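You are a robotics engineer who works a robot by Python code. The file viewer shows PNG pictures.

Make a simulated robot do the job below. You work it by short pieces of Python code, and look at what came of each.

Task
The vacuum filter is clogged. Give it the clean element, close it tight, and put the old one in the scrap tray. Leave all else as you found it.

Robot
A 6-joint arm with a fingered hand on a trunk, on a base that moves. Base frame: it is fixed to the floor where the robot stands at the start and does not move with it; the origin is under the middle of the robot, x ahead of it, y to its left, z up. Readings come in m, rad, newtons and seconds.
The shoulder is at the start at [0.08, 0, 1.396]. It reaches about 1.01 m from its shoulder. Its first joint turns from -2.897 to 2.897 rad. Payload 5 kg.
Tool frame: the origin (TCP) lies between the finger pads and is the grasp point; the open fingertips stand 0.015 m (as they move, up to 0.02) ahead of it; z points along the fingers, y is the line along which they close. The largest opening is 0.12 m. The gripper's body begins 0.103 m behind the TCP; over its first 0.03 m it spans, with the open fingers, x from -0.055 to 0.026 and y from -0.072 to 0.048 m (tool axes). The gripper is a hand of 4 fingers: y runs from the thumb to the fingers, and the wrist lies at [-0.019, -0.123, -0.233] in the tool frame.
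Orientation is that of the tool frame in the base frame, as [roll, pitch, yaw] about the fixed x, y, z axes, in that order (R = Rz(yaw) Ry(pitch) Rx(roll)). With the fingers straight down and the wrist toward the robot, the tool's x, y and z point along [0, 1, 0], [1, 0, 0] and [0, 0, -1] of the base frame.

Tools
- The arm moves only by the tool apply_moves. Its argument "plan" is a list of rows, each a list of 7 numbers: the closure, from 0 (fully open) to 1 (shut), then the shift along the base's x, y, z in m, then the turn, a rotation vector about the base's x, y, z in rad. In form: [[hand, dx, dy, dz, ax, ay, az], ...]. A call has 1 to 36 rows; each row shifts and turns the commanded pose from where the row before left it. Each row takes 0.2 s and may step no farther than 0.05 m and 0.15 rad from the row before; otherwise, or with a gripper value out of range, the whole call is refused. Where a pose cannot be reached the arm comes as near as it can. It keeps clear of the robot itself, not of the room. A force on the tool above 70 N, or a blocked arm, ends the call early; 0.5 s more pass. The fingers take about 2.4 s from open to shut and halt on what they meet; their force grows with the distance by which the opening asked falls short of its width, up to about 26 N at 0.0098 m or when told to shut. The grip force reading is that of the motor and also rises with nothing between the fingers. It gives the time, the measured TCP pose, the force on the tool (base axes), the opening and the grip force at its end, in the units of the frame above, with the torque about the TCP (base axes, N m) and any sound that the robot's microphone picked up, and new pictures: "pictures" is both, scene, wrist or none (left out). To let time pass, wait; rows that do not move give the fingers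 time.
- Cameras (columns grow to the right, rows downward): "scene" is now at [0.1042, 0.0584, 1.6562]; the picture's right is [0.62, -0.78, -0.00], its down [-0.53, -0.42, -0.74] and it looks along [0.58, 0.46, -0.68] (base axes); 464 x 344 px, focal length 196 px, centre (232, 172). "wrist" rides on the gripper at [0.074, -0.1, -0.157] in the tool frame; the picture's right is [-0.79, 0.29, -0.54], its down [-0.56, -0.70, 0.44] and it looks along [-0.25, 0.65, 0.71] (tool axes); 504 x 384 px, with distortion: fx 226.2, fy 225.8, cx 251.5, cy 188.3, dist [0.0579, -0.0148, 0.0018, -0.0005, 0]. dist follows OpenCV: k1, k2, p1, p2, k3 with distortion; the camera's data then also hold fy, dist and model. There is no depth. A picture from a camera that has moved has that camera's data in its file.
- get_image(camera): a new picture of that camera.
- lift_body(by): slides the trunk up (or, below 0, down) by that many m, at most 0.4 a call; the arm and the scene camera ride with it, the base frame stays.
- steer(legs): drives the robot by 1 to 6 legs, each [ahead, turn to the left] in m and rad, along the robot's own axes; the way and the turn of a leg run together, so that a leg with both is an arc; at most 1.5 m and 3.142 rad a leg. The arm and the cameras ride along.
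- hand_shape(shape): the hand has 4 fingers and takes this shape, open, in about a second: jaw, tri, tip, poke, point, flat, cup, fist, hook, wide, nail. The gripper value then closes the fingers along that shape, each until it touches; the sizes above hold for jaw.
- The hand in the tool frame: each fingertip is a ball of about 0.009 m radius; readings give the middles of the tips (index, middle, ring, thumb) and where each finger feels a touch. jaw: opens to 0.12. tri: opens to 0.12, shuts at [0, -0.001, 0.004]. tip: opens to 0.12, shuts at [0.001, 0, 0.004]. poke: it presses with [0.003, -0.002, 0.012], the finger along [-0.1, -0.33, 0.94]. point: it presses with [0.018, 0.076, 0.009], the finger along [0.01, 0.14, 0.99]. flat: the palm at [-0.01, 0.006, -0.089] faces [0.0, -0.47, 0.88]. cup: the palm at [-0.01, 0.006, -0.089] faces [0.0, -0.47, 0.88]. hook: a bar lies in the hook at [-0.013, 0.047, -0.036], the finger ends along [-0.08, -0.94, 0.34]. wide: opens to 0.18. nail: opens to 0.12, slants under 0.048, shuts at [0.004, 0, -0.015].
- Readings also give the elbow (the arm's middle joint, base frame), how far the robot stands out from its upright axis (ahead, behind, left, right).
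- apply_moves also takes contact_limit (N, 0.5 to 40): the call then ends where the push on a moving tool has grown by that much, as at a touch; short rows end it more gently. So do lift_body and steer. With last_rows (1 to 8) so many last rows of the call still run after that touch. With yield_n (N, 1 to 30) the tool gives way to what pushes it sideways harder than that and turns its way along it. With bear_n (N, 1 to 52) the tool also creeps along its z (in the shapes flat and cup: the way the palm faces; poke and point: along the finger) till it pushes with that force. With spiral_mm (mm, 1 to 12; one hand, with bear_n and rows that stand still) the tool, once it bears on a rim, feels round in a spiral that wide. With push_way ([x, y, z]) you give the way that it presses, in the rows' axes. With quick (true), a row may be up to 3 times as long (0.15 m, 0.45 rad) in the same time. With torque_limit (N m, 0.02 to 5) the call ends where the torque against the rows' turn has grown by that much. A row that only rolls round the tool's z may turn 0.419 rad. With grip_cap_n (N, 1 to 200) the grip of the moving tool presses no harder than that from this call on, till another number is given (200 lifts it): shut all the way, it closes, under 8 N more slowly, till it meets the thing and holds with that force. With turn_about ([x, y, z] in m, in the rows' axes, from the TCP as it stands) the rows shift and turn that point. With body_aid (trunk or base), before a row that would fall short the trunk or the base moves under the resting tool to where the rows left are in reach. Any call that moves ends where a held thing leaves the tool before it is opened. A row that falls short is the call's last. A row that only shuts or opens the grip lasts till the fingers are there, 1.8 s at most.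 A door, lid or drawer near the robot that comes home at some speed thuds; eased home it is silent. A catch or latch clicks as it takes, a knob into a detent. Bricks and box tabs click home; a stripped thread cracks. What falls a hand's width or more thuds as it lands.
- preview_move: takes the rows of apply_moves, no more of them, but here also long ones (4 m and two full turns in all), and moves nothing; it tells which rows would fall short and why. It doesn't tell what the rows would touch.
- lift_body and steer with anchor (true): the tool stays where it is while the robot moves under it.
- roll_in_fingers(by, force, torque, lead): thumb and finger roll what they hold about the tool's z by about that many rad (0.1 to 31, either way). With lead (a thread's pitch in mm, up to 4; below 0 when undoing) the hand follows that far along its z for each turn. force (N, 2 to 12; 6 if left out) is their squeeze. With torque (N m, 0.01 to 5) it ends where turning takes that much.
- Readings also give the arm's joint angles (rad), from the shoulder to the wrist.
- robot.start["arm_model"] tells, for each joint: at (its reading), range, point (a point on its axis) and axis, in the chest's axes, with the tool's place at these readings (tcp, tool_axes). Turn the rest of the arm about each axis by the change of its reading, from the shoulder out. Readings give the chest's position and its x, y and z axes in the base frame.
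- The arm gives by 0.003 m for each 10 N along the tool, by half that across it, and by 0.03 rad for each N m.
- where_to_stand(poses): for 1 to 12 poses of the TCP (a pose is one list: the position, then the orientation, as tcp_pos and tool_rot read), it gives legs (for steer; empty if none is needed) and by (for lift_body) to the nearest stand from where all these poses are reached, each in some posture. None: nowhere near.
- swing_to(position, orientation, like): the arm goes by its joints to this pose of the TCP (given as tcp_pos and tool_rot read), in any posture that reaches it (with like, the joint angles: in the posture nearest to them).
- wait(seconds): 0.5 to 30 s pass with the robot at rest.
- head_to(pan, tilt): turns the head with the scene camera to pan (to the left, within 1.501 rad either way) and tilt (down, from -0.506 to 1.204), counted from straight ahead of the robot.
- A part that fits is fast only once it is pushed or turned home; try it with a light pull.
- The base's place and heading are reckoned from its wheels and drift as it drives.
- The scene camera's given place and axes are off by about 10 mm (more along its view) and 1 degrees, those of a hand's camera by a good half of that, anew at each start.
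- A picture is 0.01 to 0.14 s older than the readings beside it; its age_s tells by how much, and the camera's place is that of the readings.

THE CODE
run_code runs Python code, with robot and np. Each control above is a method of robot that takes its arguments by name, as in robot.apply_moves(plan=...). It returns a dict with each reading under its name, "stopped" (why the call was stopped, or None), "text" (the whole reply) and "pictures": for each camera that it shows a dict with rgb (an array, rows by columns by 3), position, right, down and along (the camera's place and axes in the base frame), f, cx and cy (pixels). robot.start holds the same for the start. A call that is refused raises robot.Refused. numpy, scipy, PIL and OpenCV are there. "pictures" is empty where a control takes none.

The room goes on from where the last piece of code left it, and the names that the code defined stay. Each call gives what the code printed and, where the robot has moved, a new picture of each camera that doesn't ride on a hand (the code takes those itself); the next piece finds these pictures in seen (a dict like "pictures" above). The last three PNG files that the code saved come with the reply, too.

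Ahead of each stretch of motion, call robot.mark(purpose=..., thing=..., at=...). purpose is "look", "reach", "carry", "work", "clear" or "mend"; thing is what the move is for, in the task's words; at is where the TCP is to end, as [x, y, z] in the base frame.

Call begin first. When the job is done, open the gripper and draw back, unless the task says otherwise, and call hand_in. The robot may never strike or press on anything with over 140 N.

Request:
begin()

```text
The code runs in /workdir/runs/start0.
clock: 0.0
tcp_pos: [0.5606, -0.1994, 1.0234]
tool_rot: [3.141, 0.0, 1.571]
force: [0.2, 0.0, -0.2]
ft_torque: [-0.05, -0.01, 0.0]
finger_gap: 0.1195
grasp_force: 0.1
shape: jaw
fingertips: [[0.0079, 0.0684, 0.0037], [-0.0144, 0.0695, 0.0054], [-0.0361, 0.0684, 0.0], [0.0001, -0.0694, 0.0024]]
joint angles: [0.548, 0.332, 0.0, 2.101, 0.332, -1.847, -0.36]
elbow: [0.2229, -0.0885, 1.0229]
trunk travel left (down, up): [-0.675, 0.165]
robot x, y, heading: [-0.0011, 0.0012, 0.002]
stands out: [0.653, 0.296, 0.338, 0.338]
chest position: [-0.0004, -0.0001, 1.3947]
chest axes: [[1.0, 0.0, -0.0001], [0.0, 1.0, 0.0001], [0.0001, -0.0001, 1.0]]
head pan, tilt: [0.668, 0.742]
at 0 s; pictures: scene
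```

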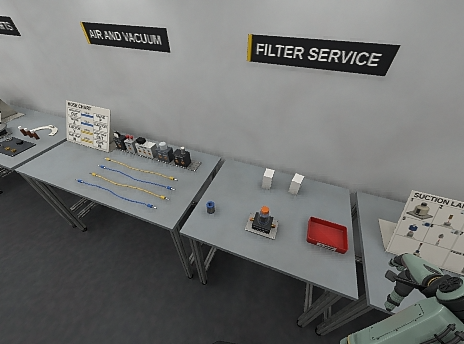

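```python
from PIL import Image
import cv2
s=robot.start
print({k:v for k,v in s.items() if k not in('pictures','text')})
p=s['pictures']['scene']
print({k:v for k,v in p.items() if k!='rgb'})
def save(p,name,box=None,sc=3):
    im=Image.fromarray(p['rgb'] if isinstance(p,dict) else p)
    if box: im=im.crop(box)
    im=im.resize((int(im.width*sc),int(im.height*sc)),Image.BICUBIC); im.save(name)
save(p,'a.png',(180,140,400,290),6)
save(p,'b.png',None,3)
```

```text
{'stopped': None, 'clock': 0.0, 'tcp_pos': [0.5606, -0.1994, 1.0234], 'tool_rot': [3.141, 0.0, 1.571], 'force': [0.2, 0.0, -0.2], 'ft_torque': [-0.05, -0.01, 0.0], 'finger_gap': 0.1195, 'grasp_force': 0.1, 'shape': 'jaw', 'fingertips': [[0.0079, 0.0684, 0.0037], [-0.0144, 0.0695, 0.0054], [-0.0361, 0.0684, 0.0], [0.0001, -0.0694, 0.0024]], 'joint angles': [0.548, 0.332, 0.0, 2.101, 0.332, -1.847, -0.36], 'elbow': [0.2229, -0.0885, 1.0229], 'trunk travel left (down, up)': [-0.675, 0.165], 'robot x, y, heading': [-0.0011, 0.0012, 0.002], 'stands out': [0.653, 0.296, 0.338, 0.338], 'chest position': [-0.0004, -0.0001, 1.3947], 'chest axes': [[1.0, 0.0, -0.0001], [0.0, 1.0, 0.0001], [0.0001, -0.0001, 1.0]], 'head pan, tilt': [0.668, 0.742], 'arm_model': {'at': [0.54856, 0.33196, 0.0, 2.10173, 0.33196, -1.84726, -0.36024], 'range': [[-2.86234, 2.86234], [-1.15192, 2.16421], [0.0, 0.0], [0.03491, 2.56563], [-2.86234, 2.86234], [-2.00713, 2.00713], [-3.00197, 3.00197]], 'point': [[0.0799, 0.0001, 0.1051], [0.0799, 0.0001, 0.0001], [0.1139, -0.0207, -0.1154], [0.2244, -0.0882, -0.3722], [0.3098, -0.1404, -0.3147], [0.438, -0.2188, -0.1391], [0.4801, -0.2188, -0.195]], 'axis': [[0.0001, -0.0001, -1.0], [-0.5215, -0.8533, 0.0], [0.0, 0.0, 0.0], [-0.5215, -0.8533, 0.0], [0.5548, -0.339, 0.7598], [-0.2817, -0.9358, -0.2119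], [0.6018, -0.0003, -0.7987]], 'slides': [False, False, False, False, False, False, False], 'tcp': [0.5609, -0.1994, -0.3721], 'tool_axes': [[0.0001, 1.0, -0.0003], [1.0, -0.0001, 0.0], [0.0, -0.0003, -1.0]]}}
{'position': array([0.1042, 0.0584, 1.6562]), 'right': array([ 6.196e-01, -7.849e-01, -1.000e-04]), 'down': array([-0.5306, -0.4187, -0.737 ]), 'along': array([ 0.5785,  0.4567, -0.6759]), 'f': 196.2, 'cx': 232.0, 'cy': 172.0, 'age_s': 0.018}
at 0 s; pictures: a.png, b.png
```

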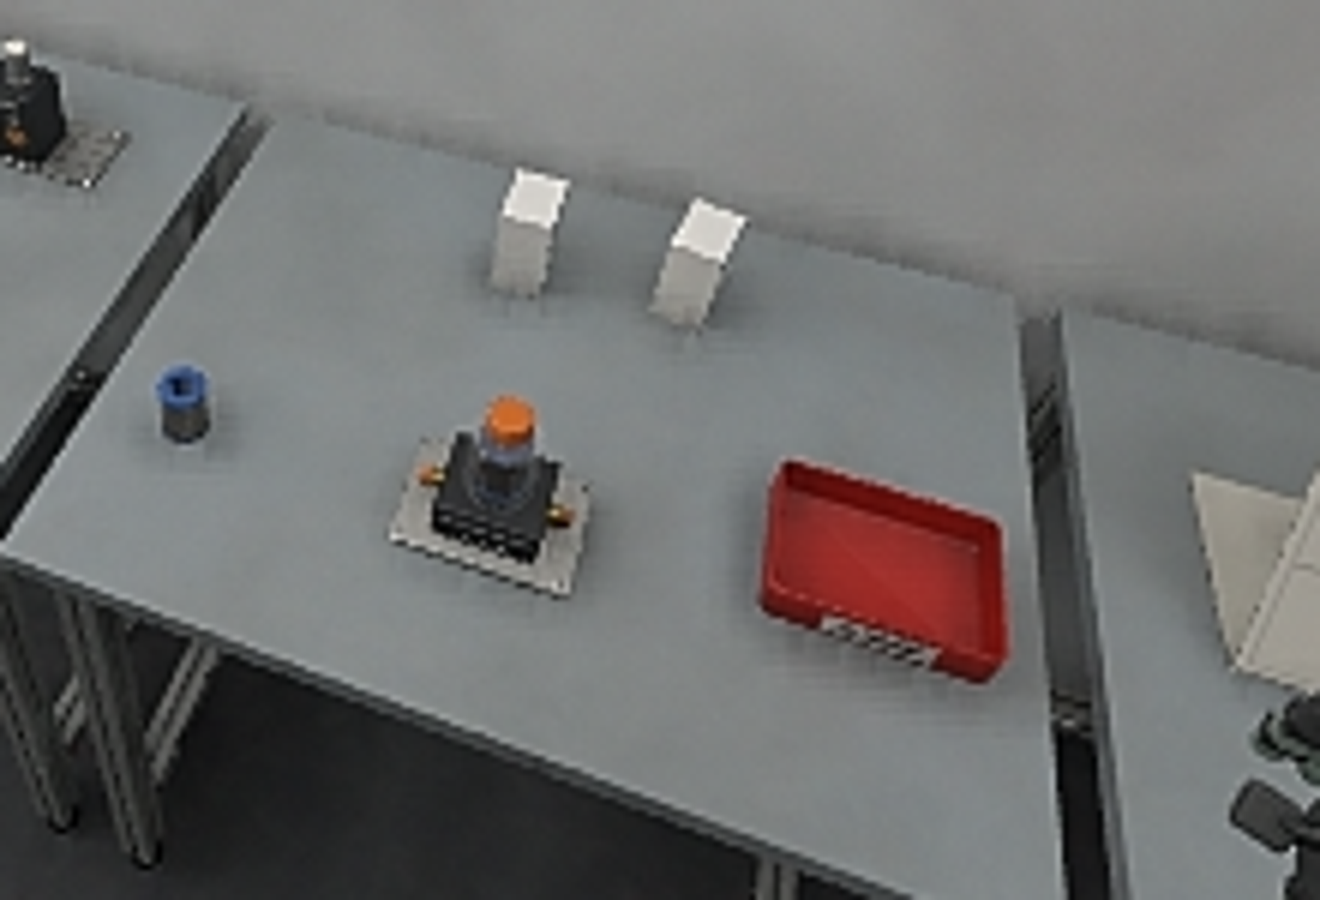

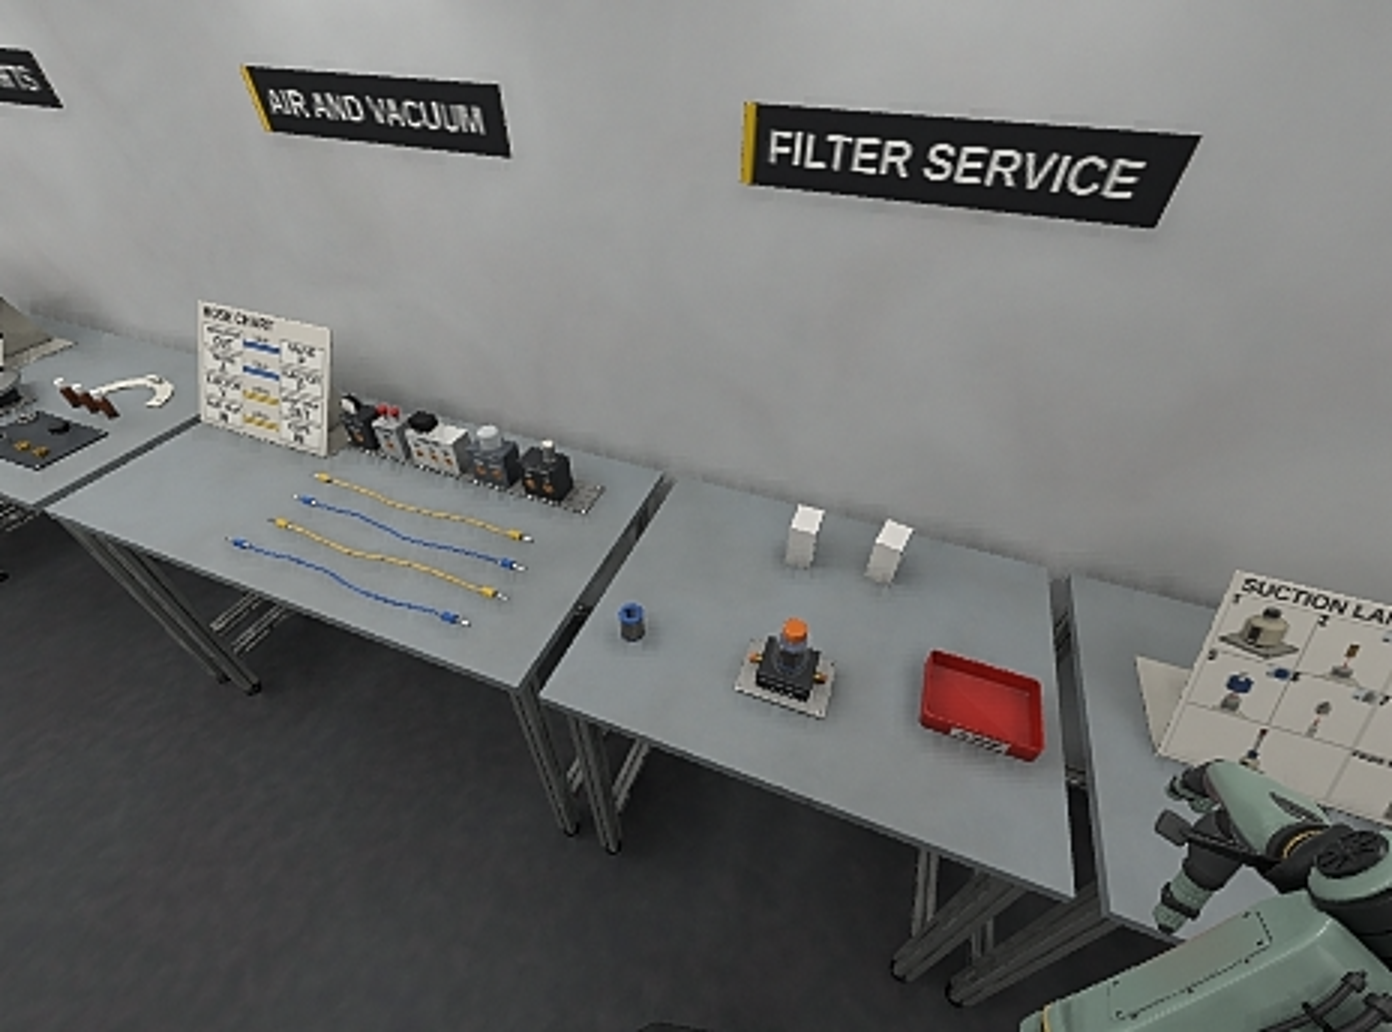

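```python
from scipy.spatial.transform import Rotation as Rot
def ray(p,u,v):
    if 'dist' in p and p['dist'] is not None:
        K=np.array([[p['f'],0,p['cx']],[0,p.get('fy',p['f']),p['cy']],[0,0,1]])
        x,y=cv2.undistortPoints(np.array([[[u,v]]],float),K,np.array(p['dist'],float))[0,0]
    else:
        x=(u-p['cx'])/p['f'];y=(v-p['cy'])/p['f']
    d=np.array(p['along'])+x*np.array(p['right'])+y*np.array(p['down'])
    return np.array(p['position']),d/np.linalg.norm(d)
def onz(p,u,v,z):
    o,d=ray(p,u,v); return o+d*(z-o[2])/d[2]
def proj(p,X):
    X=np.atleast_2d(X)-np.array(p['position'])
    c=np.stack([X@np.array(p['right']),X@np.array(p['down']),X@np.array(p['along'])],1)
    K=np.array([[p['f'],0,p['cx']],[0,p.get('fy',p['f']),p['cy']],[0,0,1]])
    return cv2.projectPoints(c,np.zeros(3),np.zeros(3),K,np.array(p.get('dist',[0]*5),float))[0][:,0]
p0=p
for n,(u,v) in dict(leg1=(613,852),leg2=(572,835),leg3=(900,980),leg4=(955,1005)).items(): print(n,onz(p,u/3,v/3,0))
for z in (0.7,0.75,0.8,0.85,0.9):
    print(z,[np.round(onz(p,u/3,v/3,z)[:2],3) for u,v in [(540,695),(1075,895),(1050,570),(677,478),(785,685),(632,635),(980,715)]])
w=robot.get_image(camera='wrist'); print(w.keys())
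pw=w['pictures']['wrist']; print({k:v for k,v in pw.items() if k!='rgb'})
save(pw,'a.png',None,2)
```

```text
leg1 [0.38849637 0.55433521 0.        ]
leg2 [0.3512549  0.66699033 0.        ]
leg3 [ 0.59827996 -0.1331893   0.        ]
leg4 [ 0.63173097 -0.24568796  0.        ]
0.7 [array([0.373, 0.629]), array([ 0.633, -0.206]), array([ 1.265, -0.011]), array([1.006, 0.833]), array([0.664, 0.293]), array([0.572, 0.589]), array([ 0.826, -0.007])]
0.75 [array([0.359, 0.599]), array([ 0.605, -0.192]), array([ 1.204, -0.007]), array([0.959, 0.793]), array([0.635, 0.281]), array([0.548, 0.561]), array([ 0.788, -0.004])]
0.8 [array([0.345, 0.57 ]), array([ 0.577, -0.178]), array([ 1.143, -0.004]), array([0.912, 0.752]), array([0.606, 0.269]), array([0.523, 0.533]), array([ 0.75, -0.  ])]
0.85 [array([0.331, 0.54 ]), array([ 0.55 , -0.165]), array([1.083, 0.   ]), array([0.865, 0.712]), array([0.576, 0.256]), array([0.499, 0.505]), array([0.713, 0.003])]
0.9 [array([0.317, 0.51 ]), array([ 0.522, -0.151]), array([1.022, 0.004]), array([0.818, 0.671]), array([0.547, 0.244]), array([0.474, 0.478]), array([0.675, 0.006])]
dict_keys(['stopped', 'text', 'taken', 'pictures'])
{'position': array([ 0.4603, -0.1262,  1.1813]), 'right': array([ 0.2877, -0.7895,  0.5422]), 'down': array([-0.7003, -0.5596, -0.4432]), 'along': array([ 0.6533, -0.2522, -0.7138]), 'f': 226.2, 'cx': 251.5, 'cy': 188.3, 'fy': 225.8, 'dist': array([ 0.0579, -0.0148,  0.0018, -0.0005,  0.    ]), 'model': 'radial', 'age_s': 0.015}
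at 0 s; pictures: a.png
```

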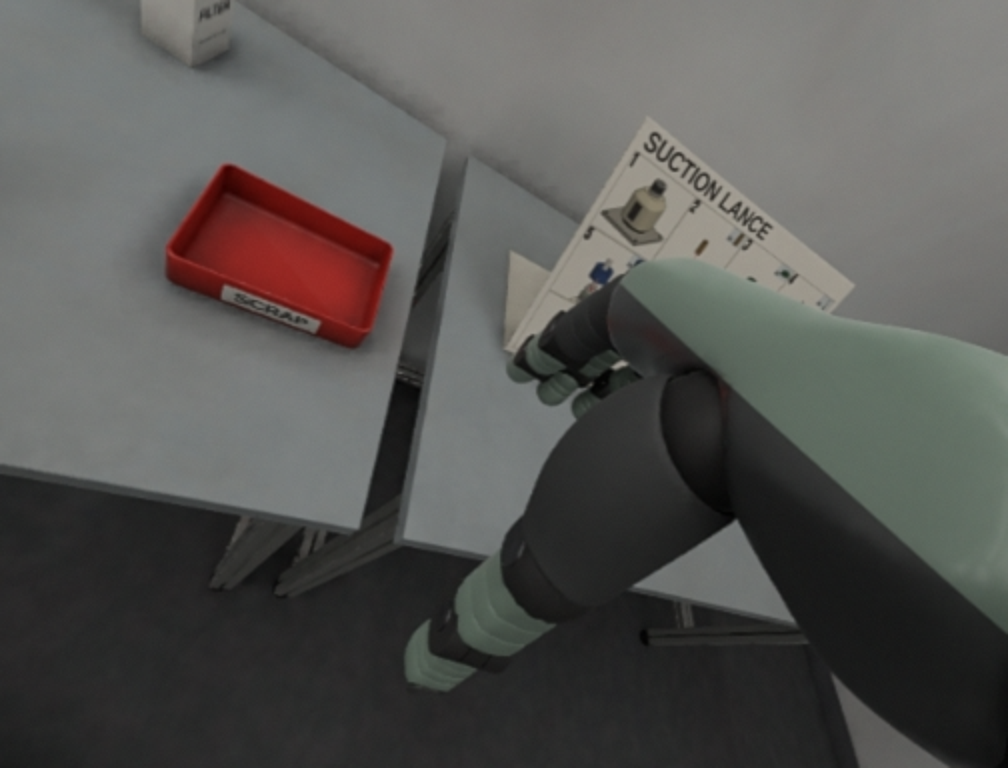

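```python
def tri(*obs):
    A=np.zeros((3,3));b=np.zeros(3);rs=[]
    for p,u,v in obs:
        o,d=ray(p,u,v);M=np.eye(3)-np.outer(d,d);A+=M;b+=M@o;rs.append((o,M))
    X=np.linalg.solve(A,b)
    return X,[round(float(np.linalg.norm(M@(X-o))),4) for o,M in rs]
pw0=pw
print(tri((p0,1075/3,893/3),(pw,358/2,525/2)))
print(tri((p0,1050/3,570/3),(pw,446/2,140/2)))
print(tri((p0,180+790/6,140+460/6),(pw,228/2,165/2)))
print(tri((p0,180+1000/6,140+520/6),(pw,391/2,246/2)))
print(tri((p0,180+700/6,140+328/6),(pw,192/2,66/2)))
```

```text
(array([ 0.60087685, -0.19577968,  0.7575458 ]), [0.0066, 0.0066])
(array([ 1.21609454, -0.01442823,  0.74839699]), [0.0094, 0.0094])
(array([0.8473453 , 0.10246592, 0.77649296]), [0.0028, 0.0028])
(array([ 0.91692646, -0.06451782,  0.75761842]), [0.0036, 0.0036])
(array([0.98092533, 0.23804656, 0.73836548]), [0.0051, 0.0051])
at 0 s; pictures: none, as the robot has not moved
```

```python
state=dict(robot.start)
def RR(rpy): return Rot.from_euler('xyz',rpy)
def down(yaw): return Rot.from_euler('xyz',[np.pi,0,np.pi/2+yaw])
def cur(): return np.array(state['tcp_pos']),RR(state['tool_rot'])
def upd(r,show=True):
    global state
    state=r
    if show:
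        print({k:r.get(k) for k in ('stopped','clock','tcp_pos','tool_rot','force','ft_torque','finger_gap','grasp_force','joint angles')})
        ex={k:v for k,v in r.items() if k not in robot.start and k not in('text','pictures')}
        if ex: print(ex)
    return r
def rows_path(way,g0,g1=None,start=None,vmax=0.045,wmax=0.13,smooth=True):
    """way: list of (pos,Rot); corners rounded, eased ends"""
    P0,R0=start if start else cur()
    pts=[(P0,R0)]+[(np.array(a,float),b) for a,b in way]
    Ps=[];Vs=[]
    for (a,ra),(b,rb) in zip(pts[:-1],pts[1:]):
        rv=(rb*ra.inv()).as_rotvec()
        n=max(np.linalg.norm(b-a)/vmax,np.linalg.norm(rv)/wmax)
        m=max(1,int(np.ceil(n*20)))
        for i in range(m): Ps.append(np.r_[(b-a)/m,rv/m])
    D=np.array(Ps)
    if smooth:
        k=np.ones(30)/30
        D=np.stack([np.convolve(D[:,i],k) for i in range(6)],1)
    N=int(np.ceil(len(D)/20)); idx=np.linspace(0,len(D),N+1).round().astype(int)
    rows=[];Rc=R0
    for i in range(N):
        d=D[idx[i]:idx[i+1]].sum(0)
        if i==N-1: d[3:]=(pts[-1][1]*Rc.inv()).as_rotvec()
        Rc=Rot.from_rotvec(d[3:])*Rc
        g=g0 if g1 is None else g1
        rows.append([float(g)]+[float(x) for x in d])
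    return rows
def pic(cam='wrist'): return robot.get_image(camera=cam)['pictures'][cam]
tgt=[0.60,0.28,1.02]
rows=rows_path([(tgt,down(0.5))],0)
print(len(rows)); print(robot.preview_move(plan=rows)['text'])
robot.mark(purpose='reach',thing='vacuum filter bowl',at=tgt)
r=upd(robot.apply_moves(plan=rows,pictures='both'))
pw1=pic(); ps1=r['pictures']['scene']
save(pw1,'a.png',None,2.5)
```

```text
13
every row is in reach
fingertips at the last pose, as now bent (base frame): [[0.656, 0.32, 1.016], [0.668, 0.301, 1.015], [0.678, 0.282, 1.02], [0.54, 0.247, 1.018]]
{'stopped': None, 'clock': 3.1, 'tcp_pos': [0.5999, 0.2808, 1.0185], 'tool_rot': [3.142, 0.005, 2.068], 'force': [0.1, 0.5, -0.3], 'ft_torque': [0.01, -0.03, 0.0], 'finger_gap': 0.1196, 'grasp_force': 0.0, 'joint angles': [-0.456, 0.421, 0.0, 1.936, 0.023, -1.71, -0.033]}
{"joints allow a turn about the tool's z of": [1.222, -1.222]}
at 3 s; pictures: scene, a.png
```

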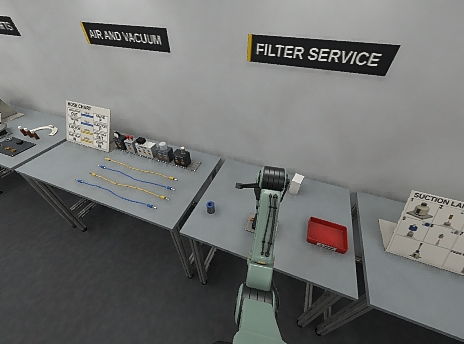

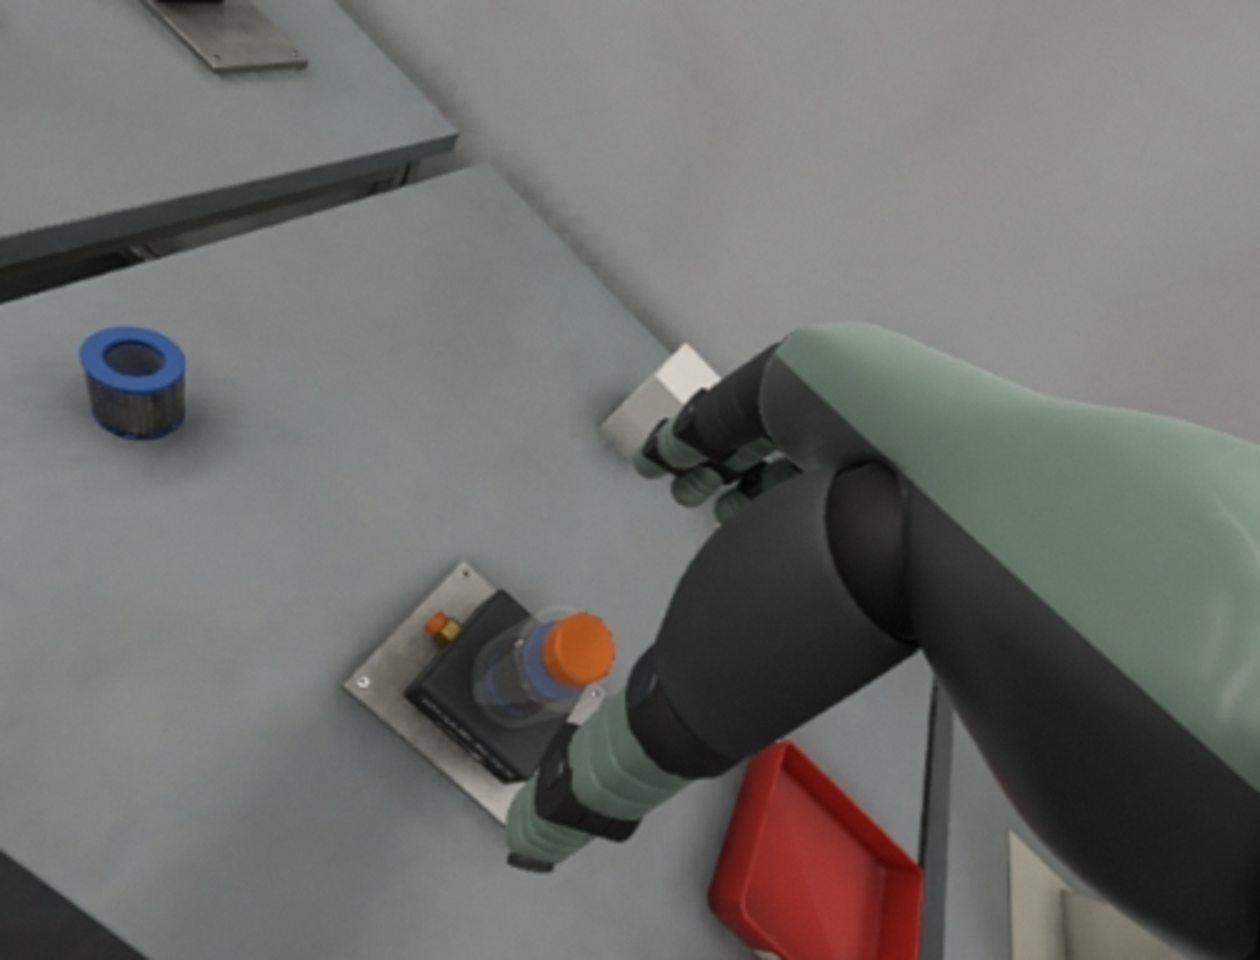

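```python
save(pw1,'a.png',(130,210,270,340),8)
save(pw1,'b.png',(15,115,95,190),10)
print(r['text'])
print('knob',tri((p0,180+511/6,140+415/6),(pw1,583/2.5,647/2.5)))
print('elem top',tri((p0,180+183/6,140+385/6),(pw1,133/2.5,358/2.5)))
print('plate FL',tri((p0,180+388/6,140+538/6),(pw1,343/2.5,685/2.5)))
print('plate BL',tri((p0,180+424/6,140+437/6),(pw1,464/2.5,562/2.5)))
```

```text
clock: 3.1
tcp_pos: [0.5999, 0.2808, 1.0185]
tool_rot: [3.142, 0.005, 2.068]
force: [0.1, 0.5, -0.3]
ft_torque: [0.01, -0.03, 0.0]
finger_gap: 0.1196
grasp_force: 0.0
shape: jaw
fingertips: [[0.0079, 0.0684, 0.0037], [-0.0144, 0.0695, 0.0054], [-0.0361, 0.0684, 0.0], [0.0001, -0.0694, 0.0024]]
joint angles: [-0.456, 0.421, 0.0, 1.936, 0.023, -1.71, -0.033]
elbow: [0.2577, 0.0879, 1.0426]
joints allow a turn about the tool's z of: [1.222, -1.222]
trunk travel left (down, up): [-0.675, 0.165]
robot x, y, heading: [-0.0011, 0.0012, 0.002]
stands out: [0.696, 0.296, 0.338, 0.338]
chest position: [-0.0003, -0.0001, 1.3947]
chest axes: [[1.0, 0.0, -0.0001], [0.0, 1.0, 0.0001], [0.0001, -0.0001, 1.0]]
head pan, tilt: [0.668, 0.742]
knob (array([0.6075968 , 0.2683754 , 0.95595827]), [0.0025, 0.0025])
elem top (array([0.56318231, 0.56656523, 0.78546484]), [0.0087, 0.0087])
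plate FL (array([0.55514334, 0.32335232, 0.79955837]), [0.0096, 0.0096])
plate BL (array([0.63072456, 0.34375198, 0.84308567]), [0.0097, 0.0097])
at 3 s; pictures: a.png, b.png
```

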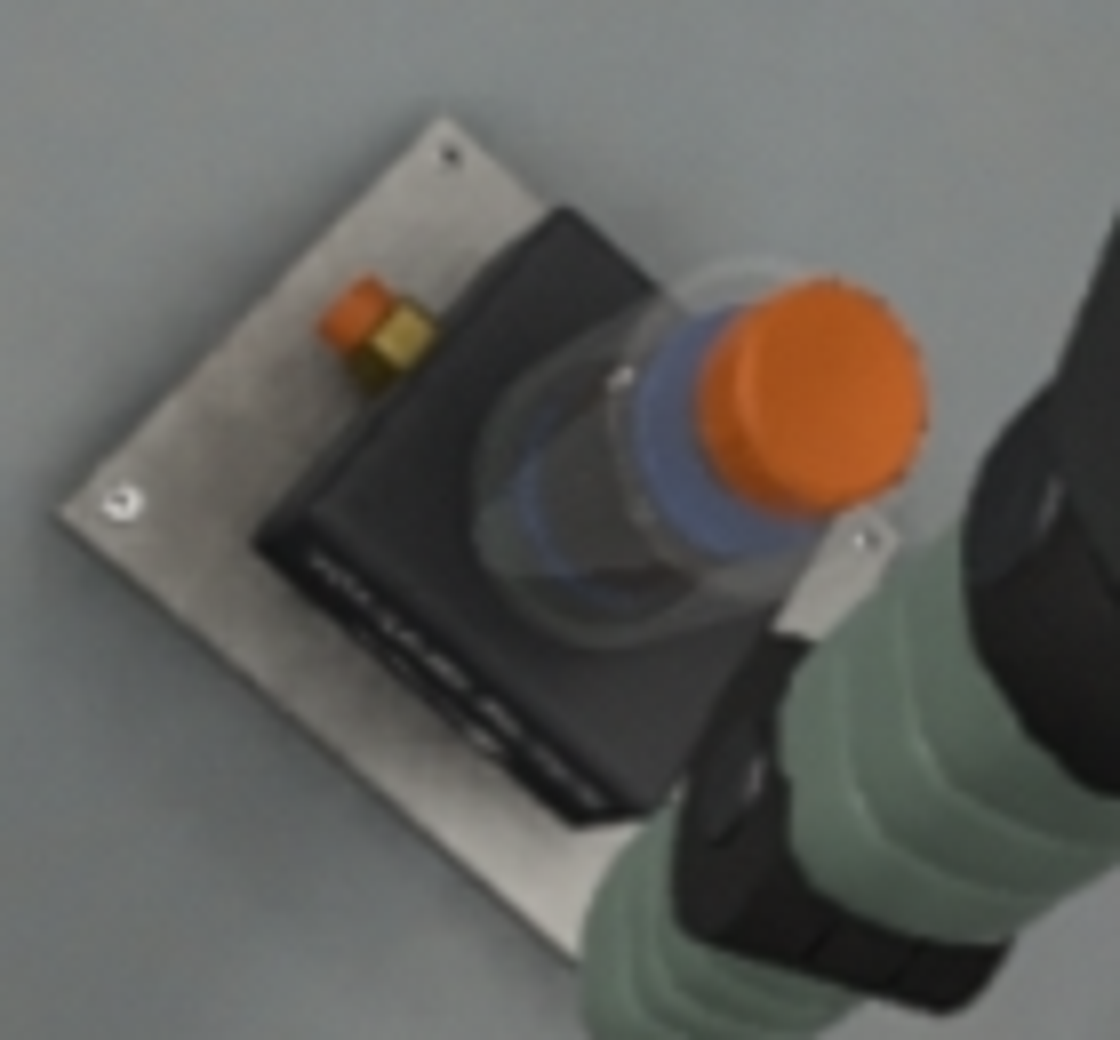

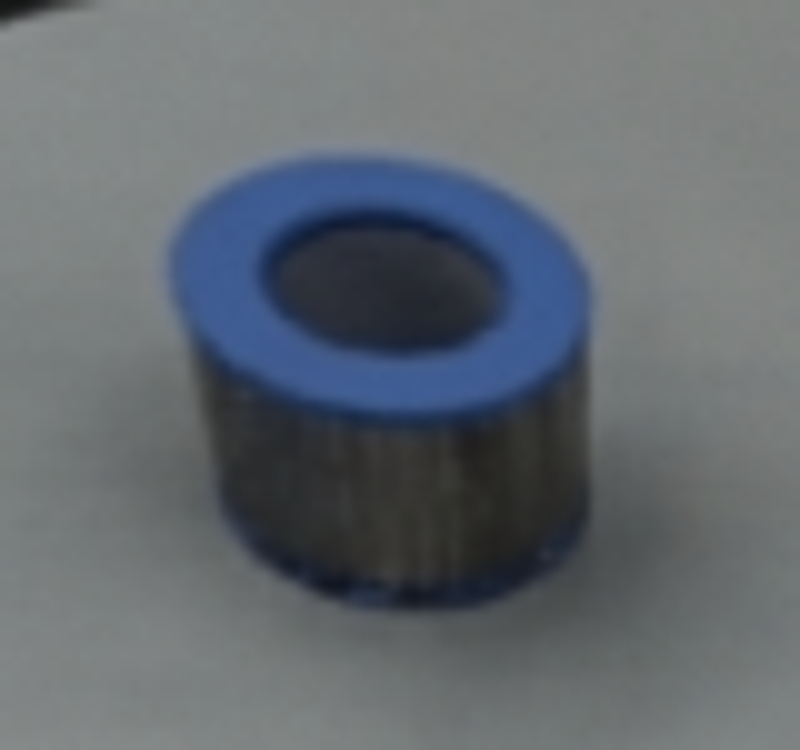

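```python
save(pw0,'a.png',(50,0,150,50),10)
save(p0,'b.png',(250,155,320,205),16)
save(pw1,'c.png',(220,120,320,220),8)
```

```text
at 3 s; pictures: a.png, b.png, c.png
```

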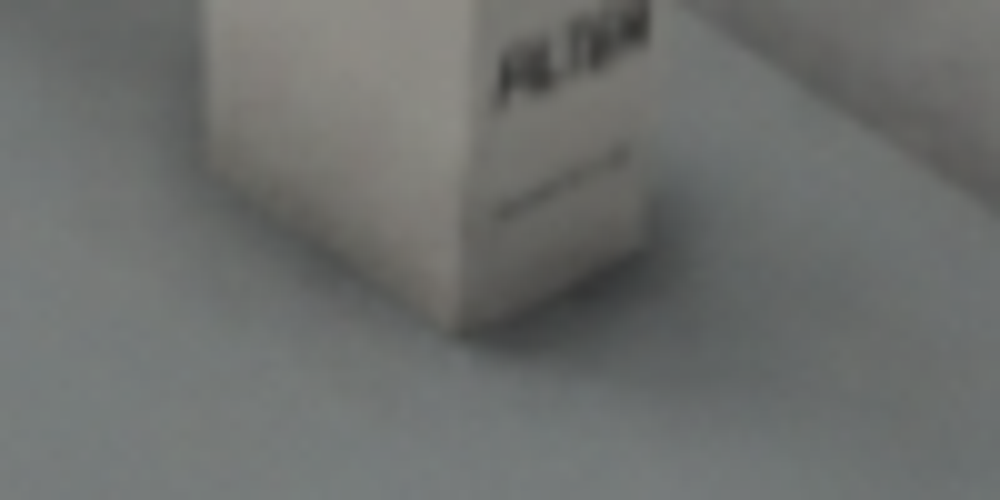

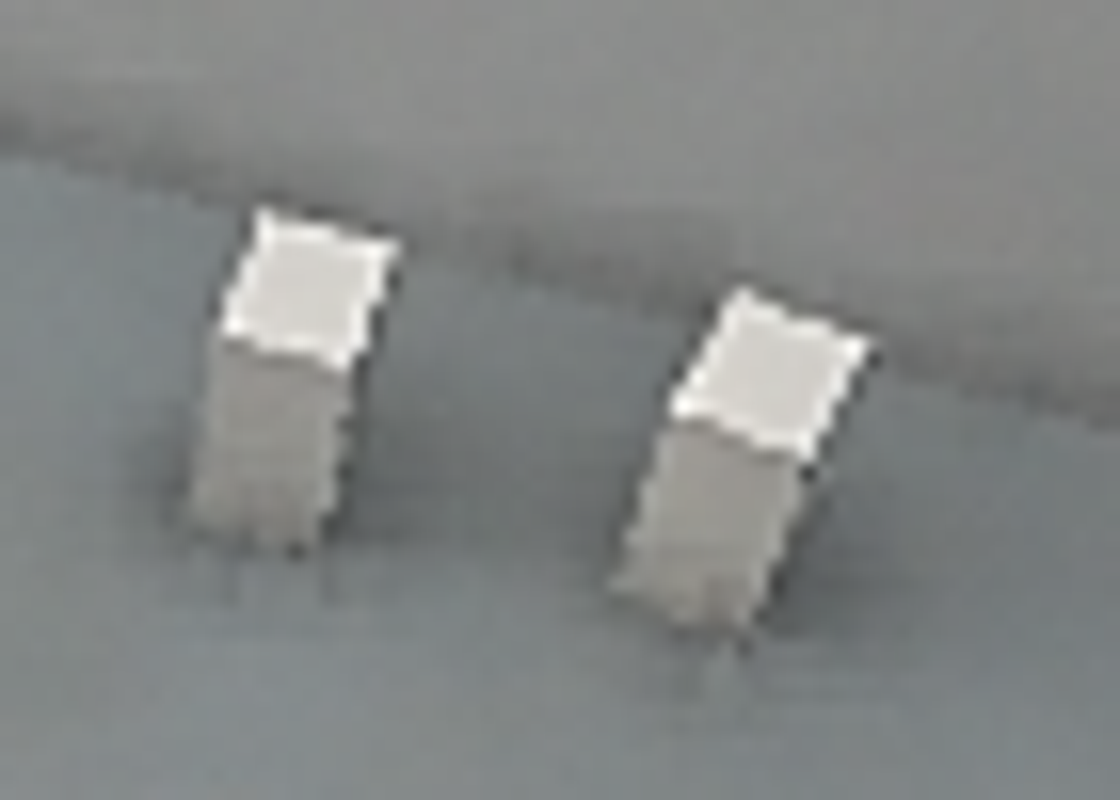

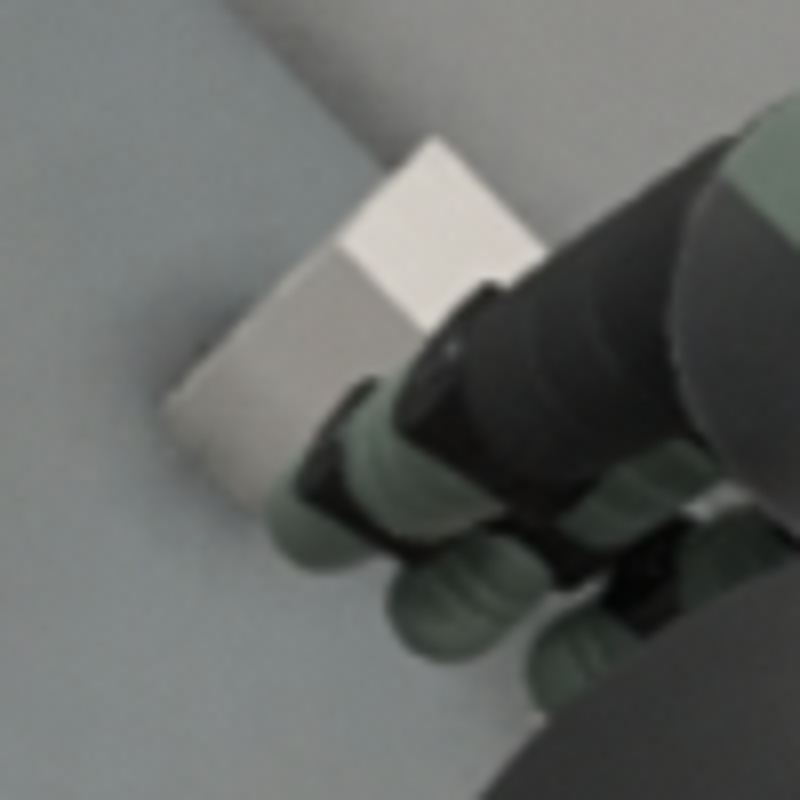

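```python
robot.mark(purpose='look',thing='clean element',at=state['tcp_pos'])
r=upd(robot.head_to(pan=-0.55,tilt=0.7))
ps2=r['pictures']['scene']; save(ps2,'a.png',None,3)
```

```text
{'stopped': None, 'clock': 4.9, 'tcp_pos': [0.5998, 0.2809, 1.0184], 'tool_rot': [3.14, 0.005, 2.068], 'force': [-0.6, -0.4, 0.3], 'ft_torque': [0.0, 0.0, 0.01], 'finger_gap': 0.1196, 'grasp_force': 0.0, 'joint angles': [-0.454, 0.419, 0.0, 1.937, 0.023, -1.709, -0.033]}
at 5 s; pictures: scene, a.png
```

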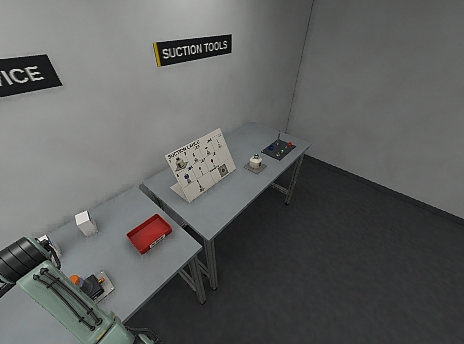

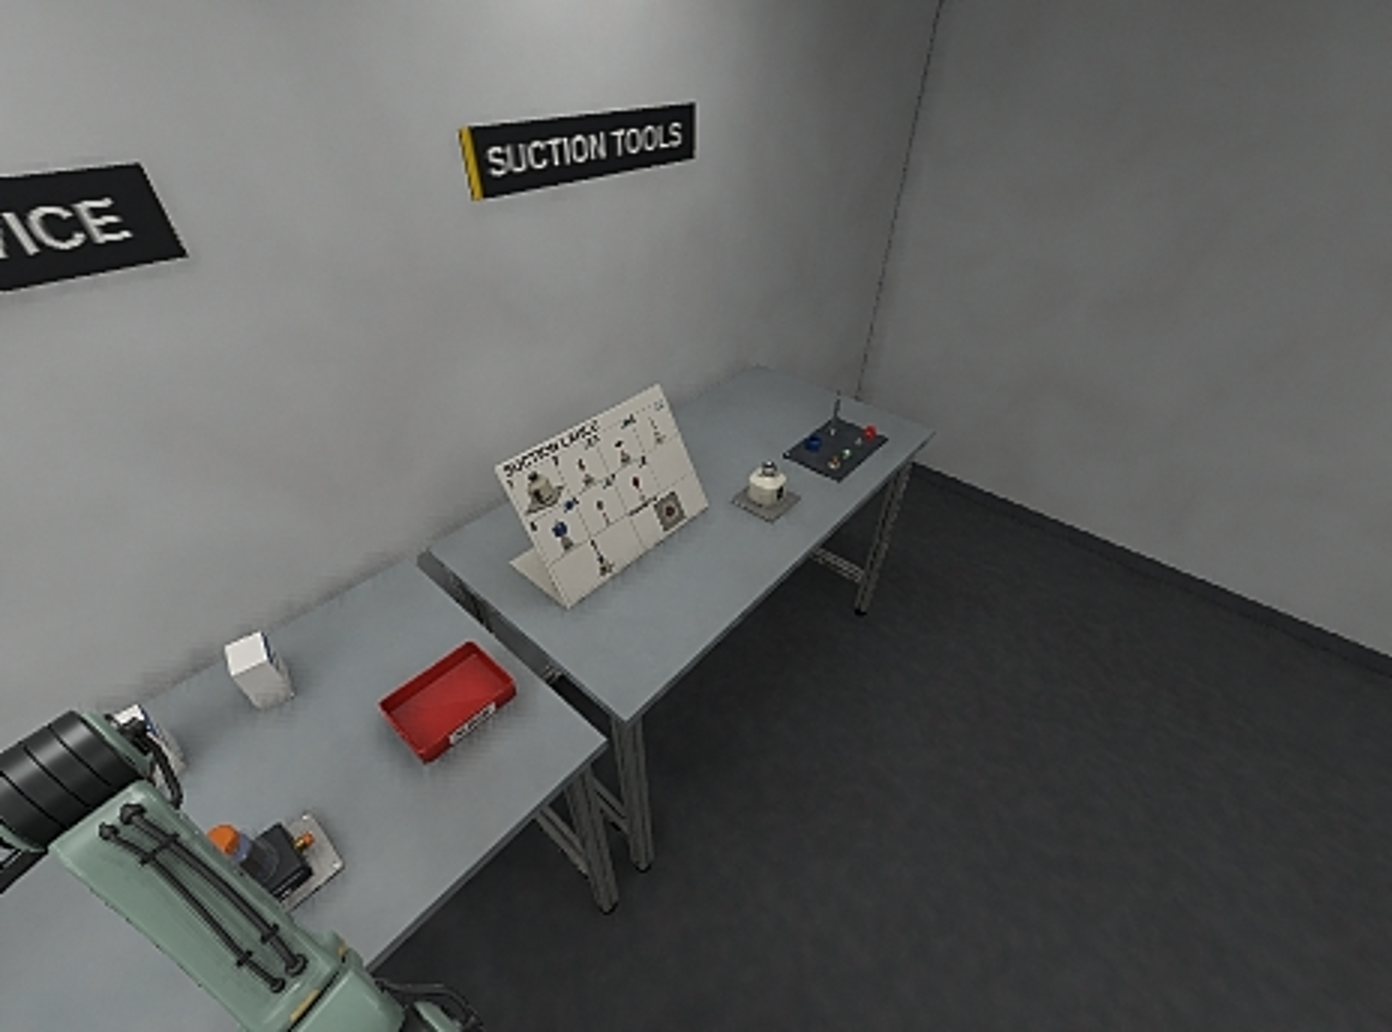

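```python
r=upd(robot.head_to(pan=1.45,tilt=0.6))
ps3=r['pictures']['scene']; save(ps3,'a.png',None,3)
save(ps2,'b.png',(25,195,125,275),12)
```

```text
{'stopped': None, 'clock': 7.2, 'tcp_pos': [0.5998, 0.2809, 1.0184], 'tool_rot': [3.14, 0.005, 2.068], 'force': [-0.3, 0.7, -0.1], 'ft_torque': [0.0, -0.01, 0.02], 'finger_gap': 0.1196, 'grasp_force': 0.1, 'joint angles': [-0.454, 0.419, 0.0, 1.937, 0.023, -1.709, -0.033]}
at 7 s; pictures: scene, a.png, b.png
```

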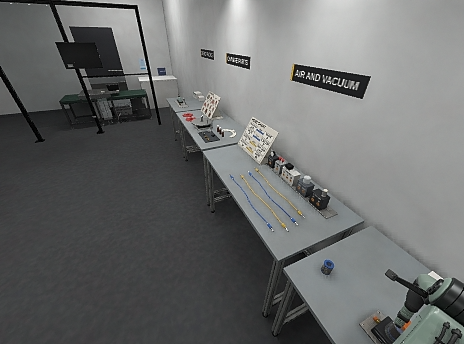

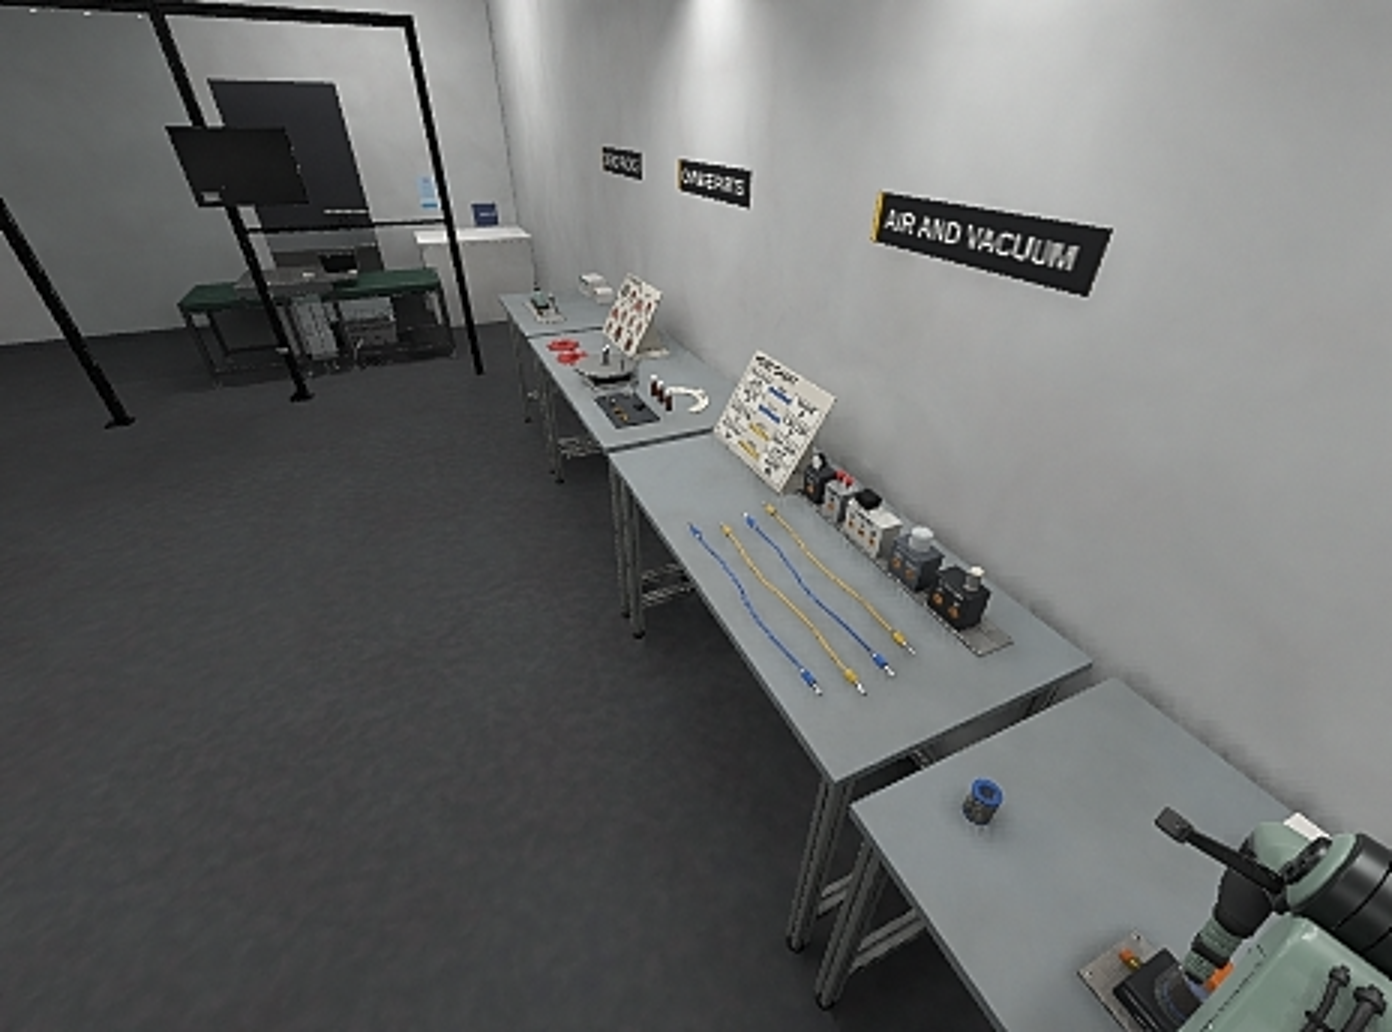

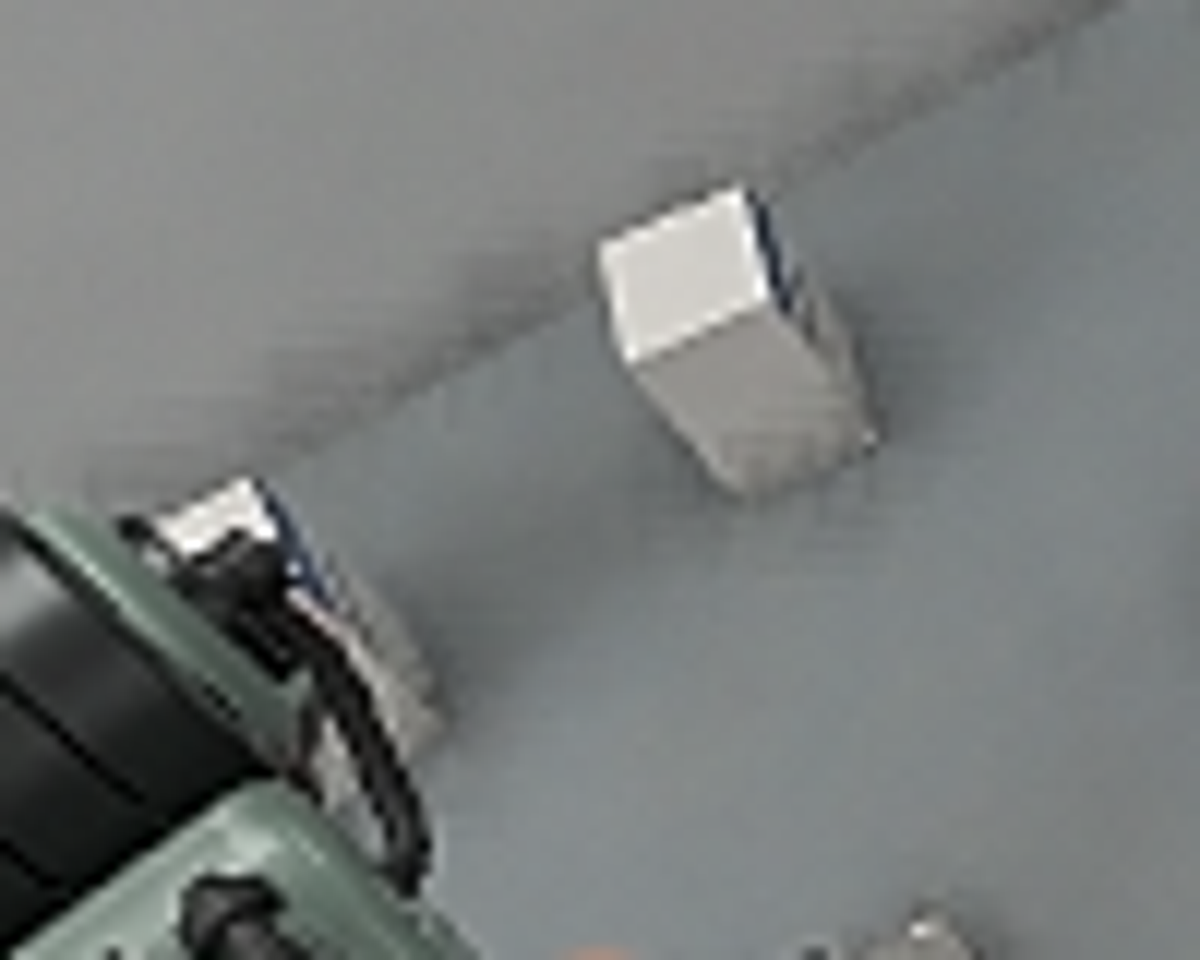

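```python
def avgpic(cam,n=6):
    ps=[pic(cam) for i in range(n)]
    q=dict(ps[0]); q['rgb']=np.mean([x['rgb'].astype(float) for x in ps],0); return q
def enh(p,name,box,sc,lo=10,hi=130):
    a=np.clip((p['rgb'].astype(float)-lo)/(hi-lo),0,1)[box[1]:box[3],box[0]:box[2]]
    a=cv2.resize(a,None,fx=sc,fy=sc,interpolation=cv2.INTER_CUBIC)
    Image.fromarray((np.clip(a,0,1)*255).astype(np.uint8)).save(name)
pw1=avgpic('wrist')
enh(pw1,'a.png',(180,235,255,300),14)
enh(pw1,'b.png',(20,120,90,185),14)
for z in (0.84,0.85,0.86):
    print(z,[np.round(onz(p0,250+u/16,155+v/16,z),3) for u,v in [(218,335),(350,370),(402,243),(258,207),(668,415),(810,460),(878,340),(738,285)]])
print([np.round(onz(p0,250+u/16,155+v/16,0.745),3) for u,v in [(188,520),(318,553),(610,590),(750,635)]])
```

```text
0.84 [array([0.893, 0.439, 0.84 ]), array([0.907, 0.39 , 0.84 ]), array([0.982, 0.41 , 0.84 ]), array([0.966, 0.465, 0.84 ]), array([0.959, 0.287, 0.84 ]), array([0.97 , 0.236, 0.84 ]), array([1.045, 0.243, 0.84 ]), array([1.04 , 0.297, 0.84 ])]
0.85 [array([0.884, 0.434, 0.85 ]), array([0.898, 0.386, 0.85 ]), array([0.971, 0.405, 0.85 ]), array([0.955, 0.46 , 0.85 ]), array([0.948, 0.284, 0.85 ]), array([0.959, 0.234, 0.85 ]), array([1.033, 0.24 , 0.85 ]), array([1.029, 0.294, 0.85 ])]
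0.86 [array([0.874, 0.429, 0.86 ]), array([0.888, 0.382, 0.86 ]), array([0.96 , 0.401, 0.86 ]), array([0.945, 0.455, 0.86 ]), array([0.938, 0.281, 0.86 ]), array([0.948, 0.232, 0.86 ]), array([1.022, 0.238, 0.86 ]), array([1.017, 0.291, 0.86 ])]
[array([0.887, 0.436, 0.745]), array([0.903, 0.387, 0.745]), array([0.956, 0.289, 0.745]), array([0.969, 0.236, 0.745])]
at 7 s; pictures: a.png, b.png
```

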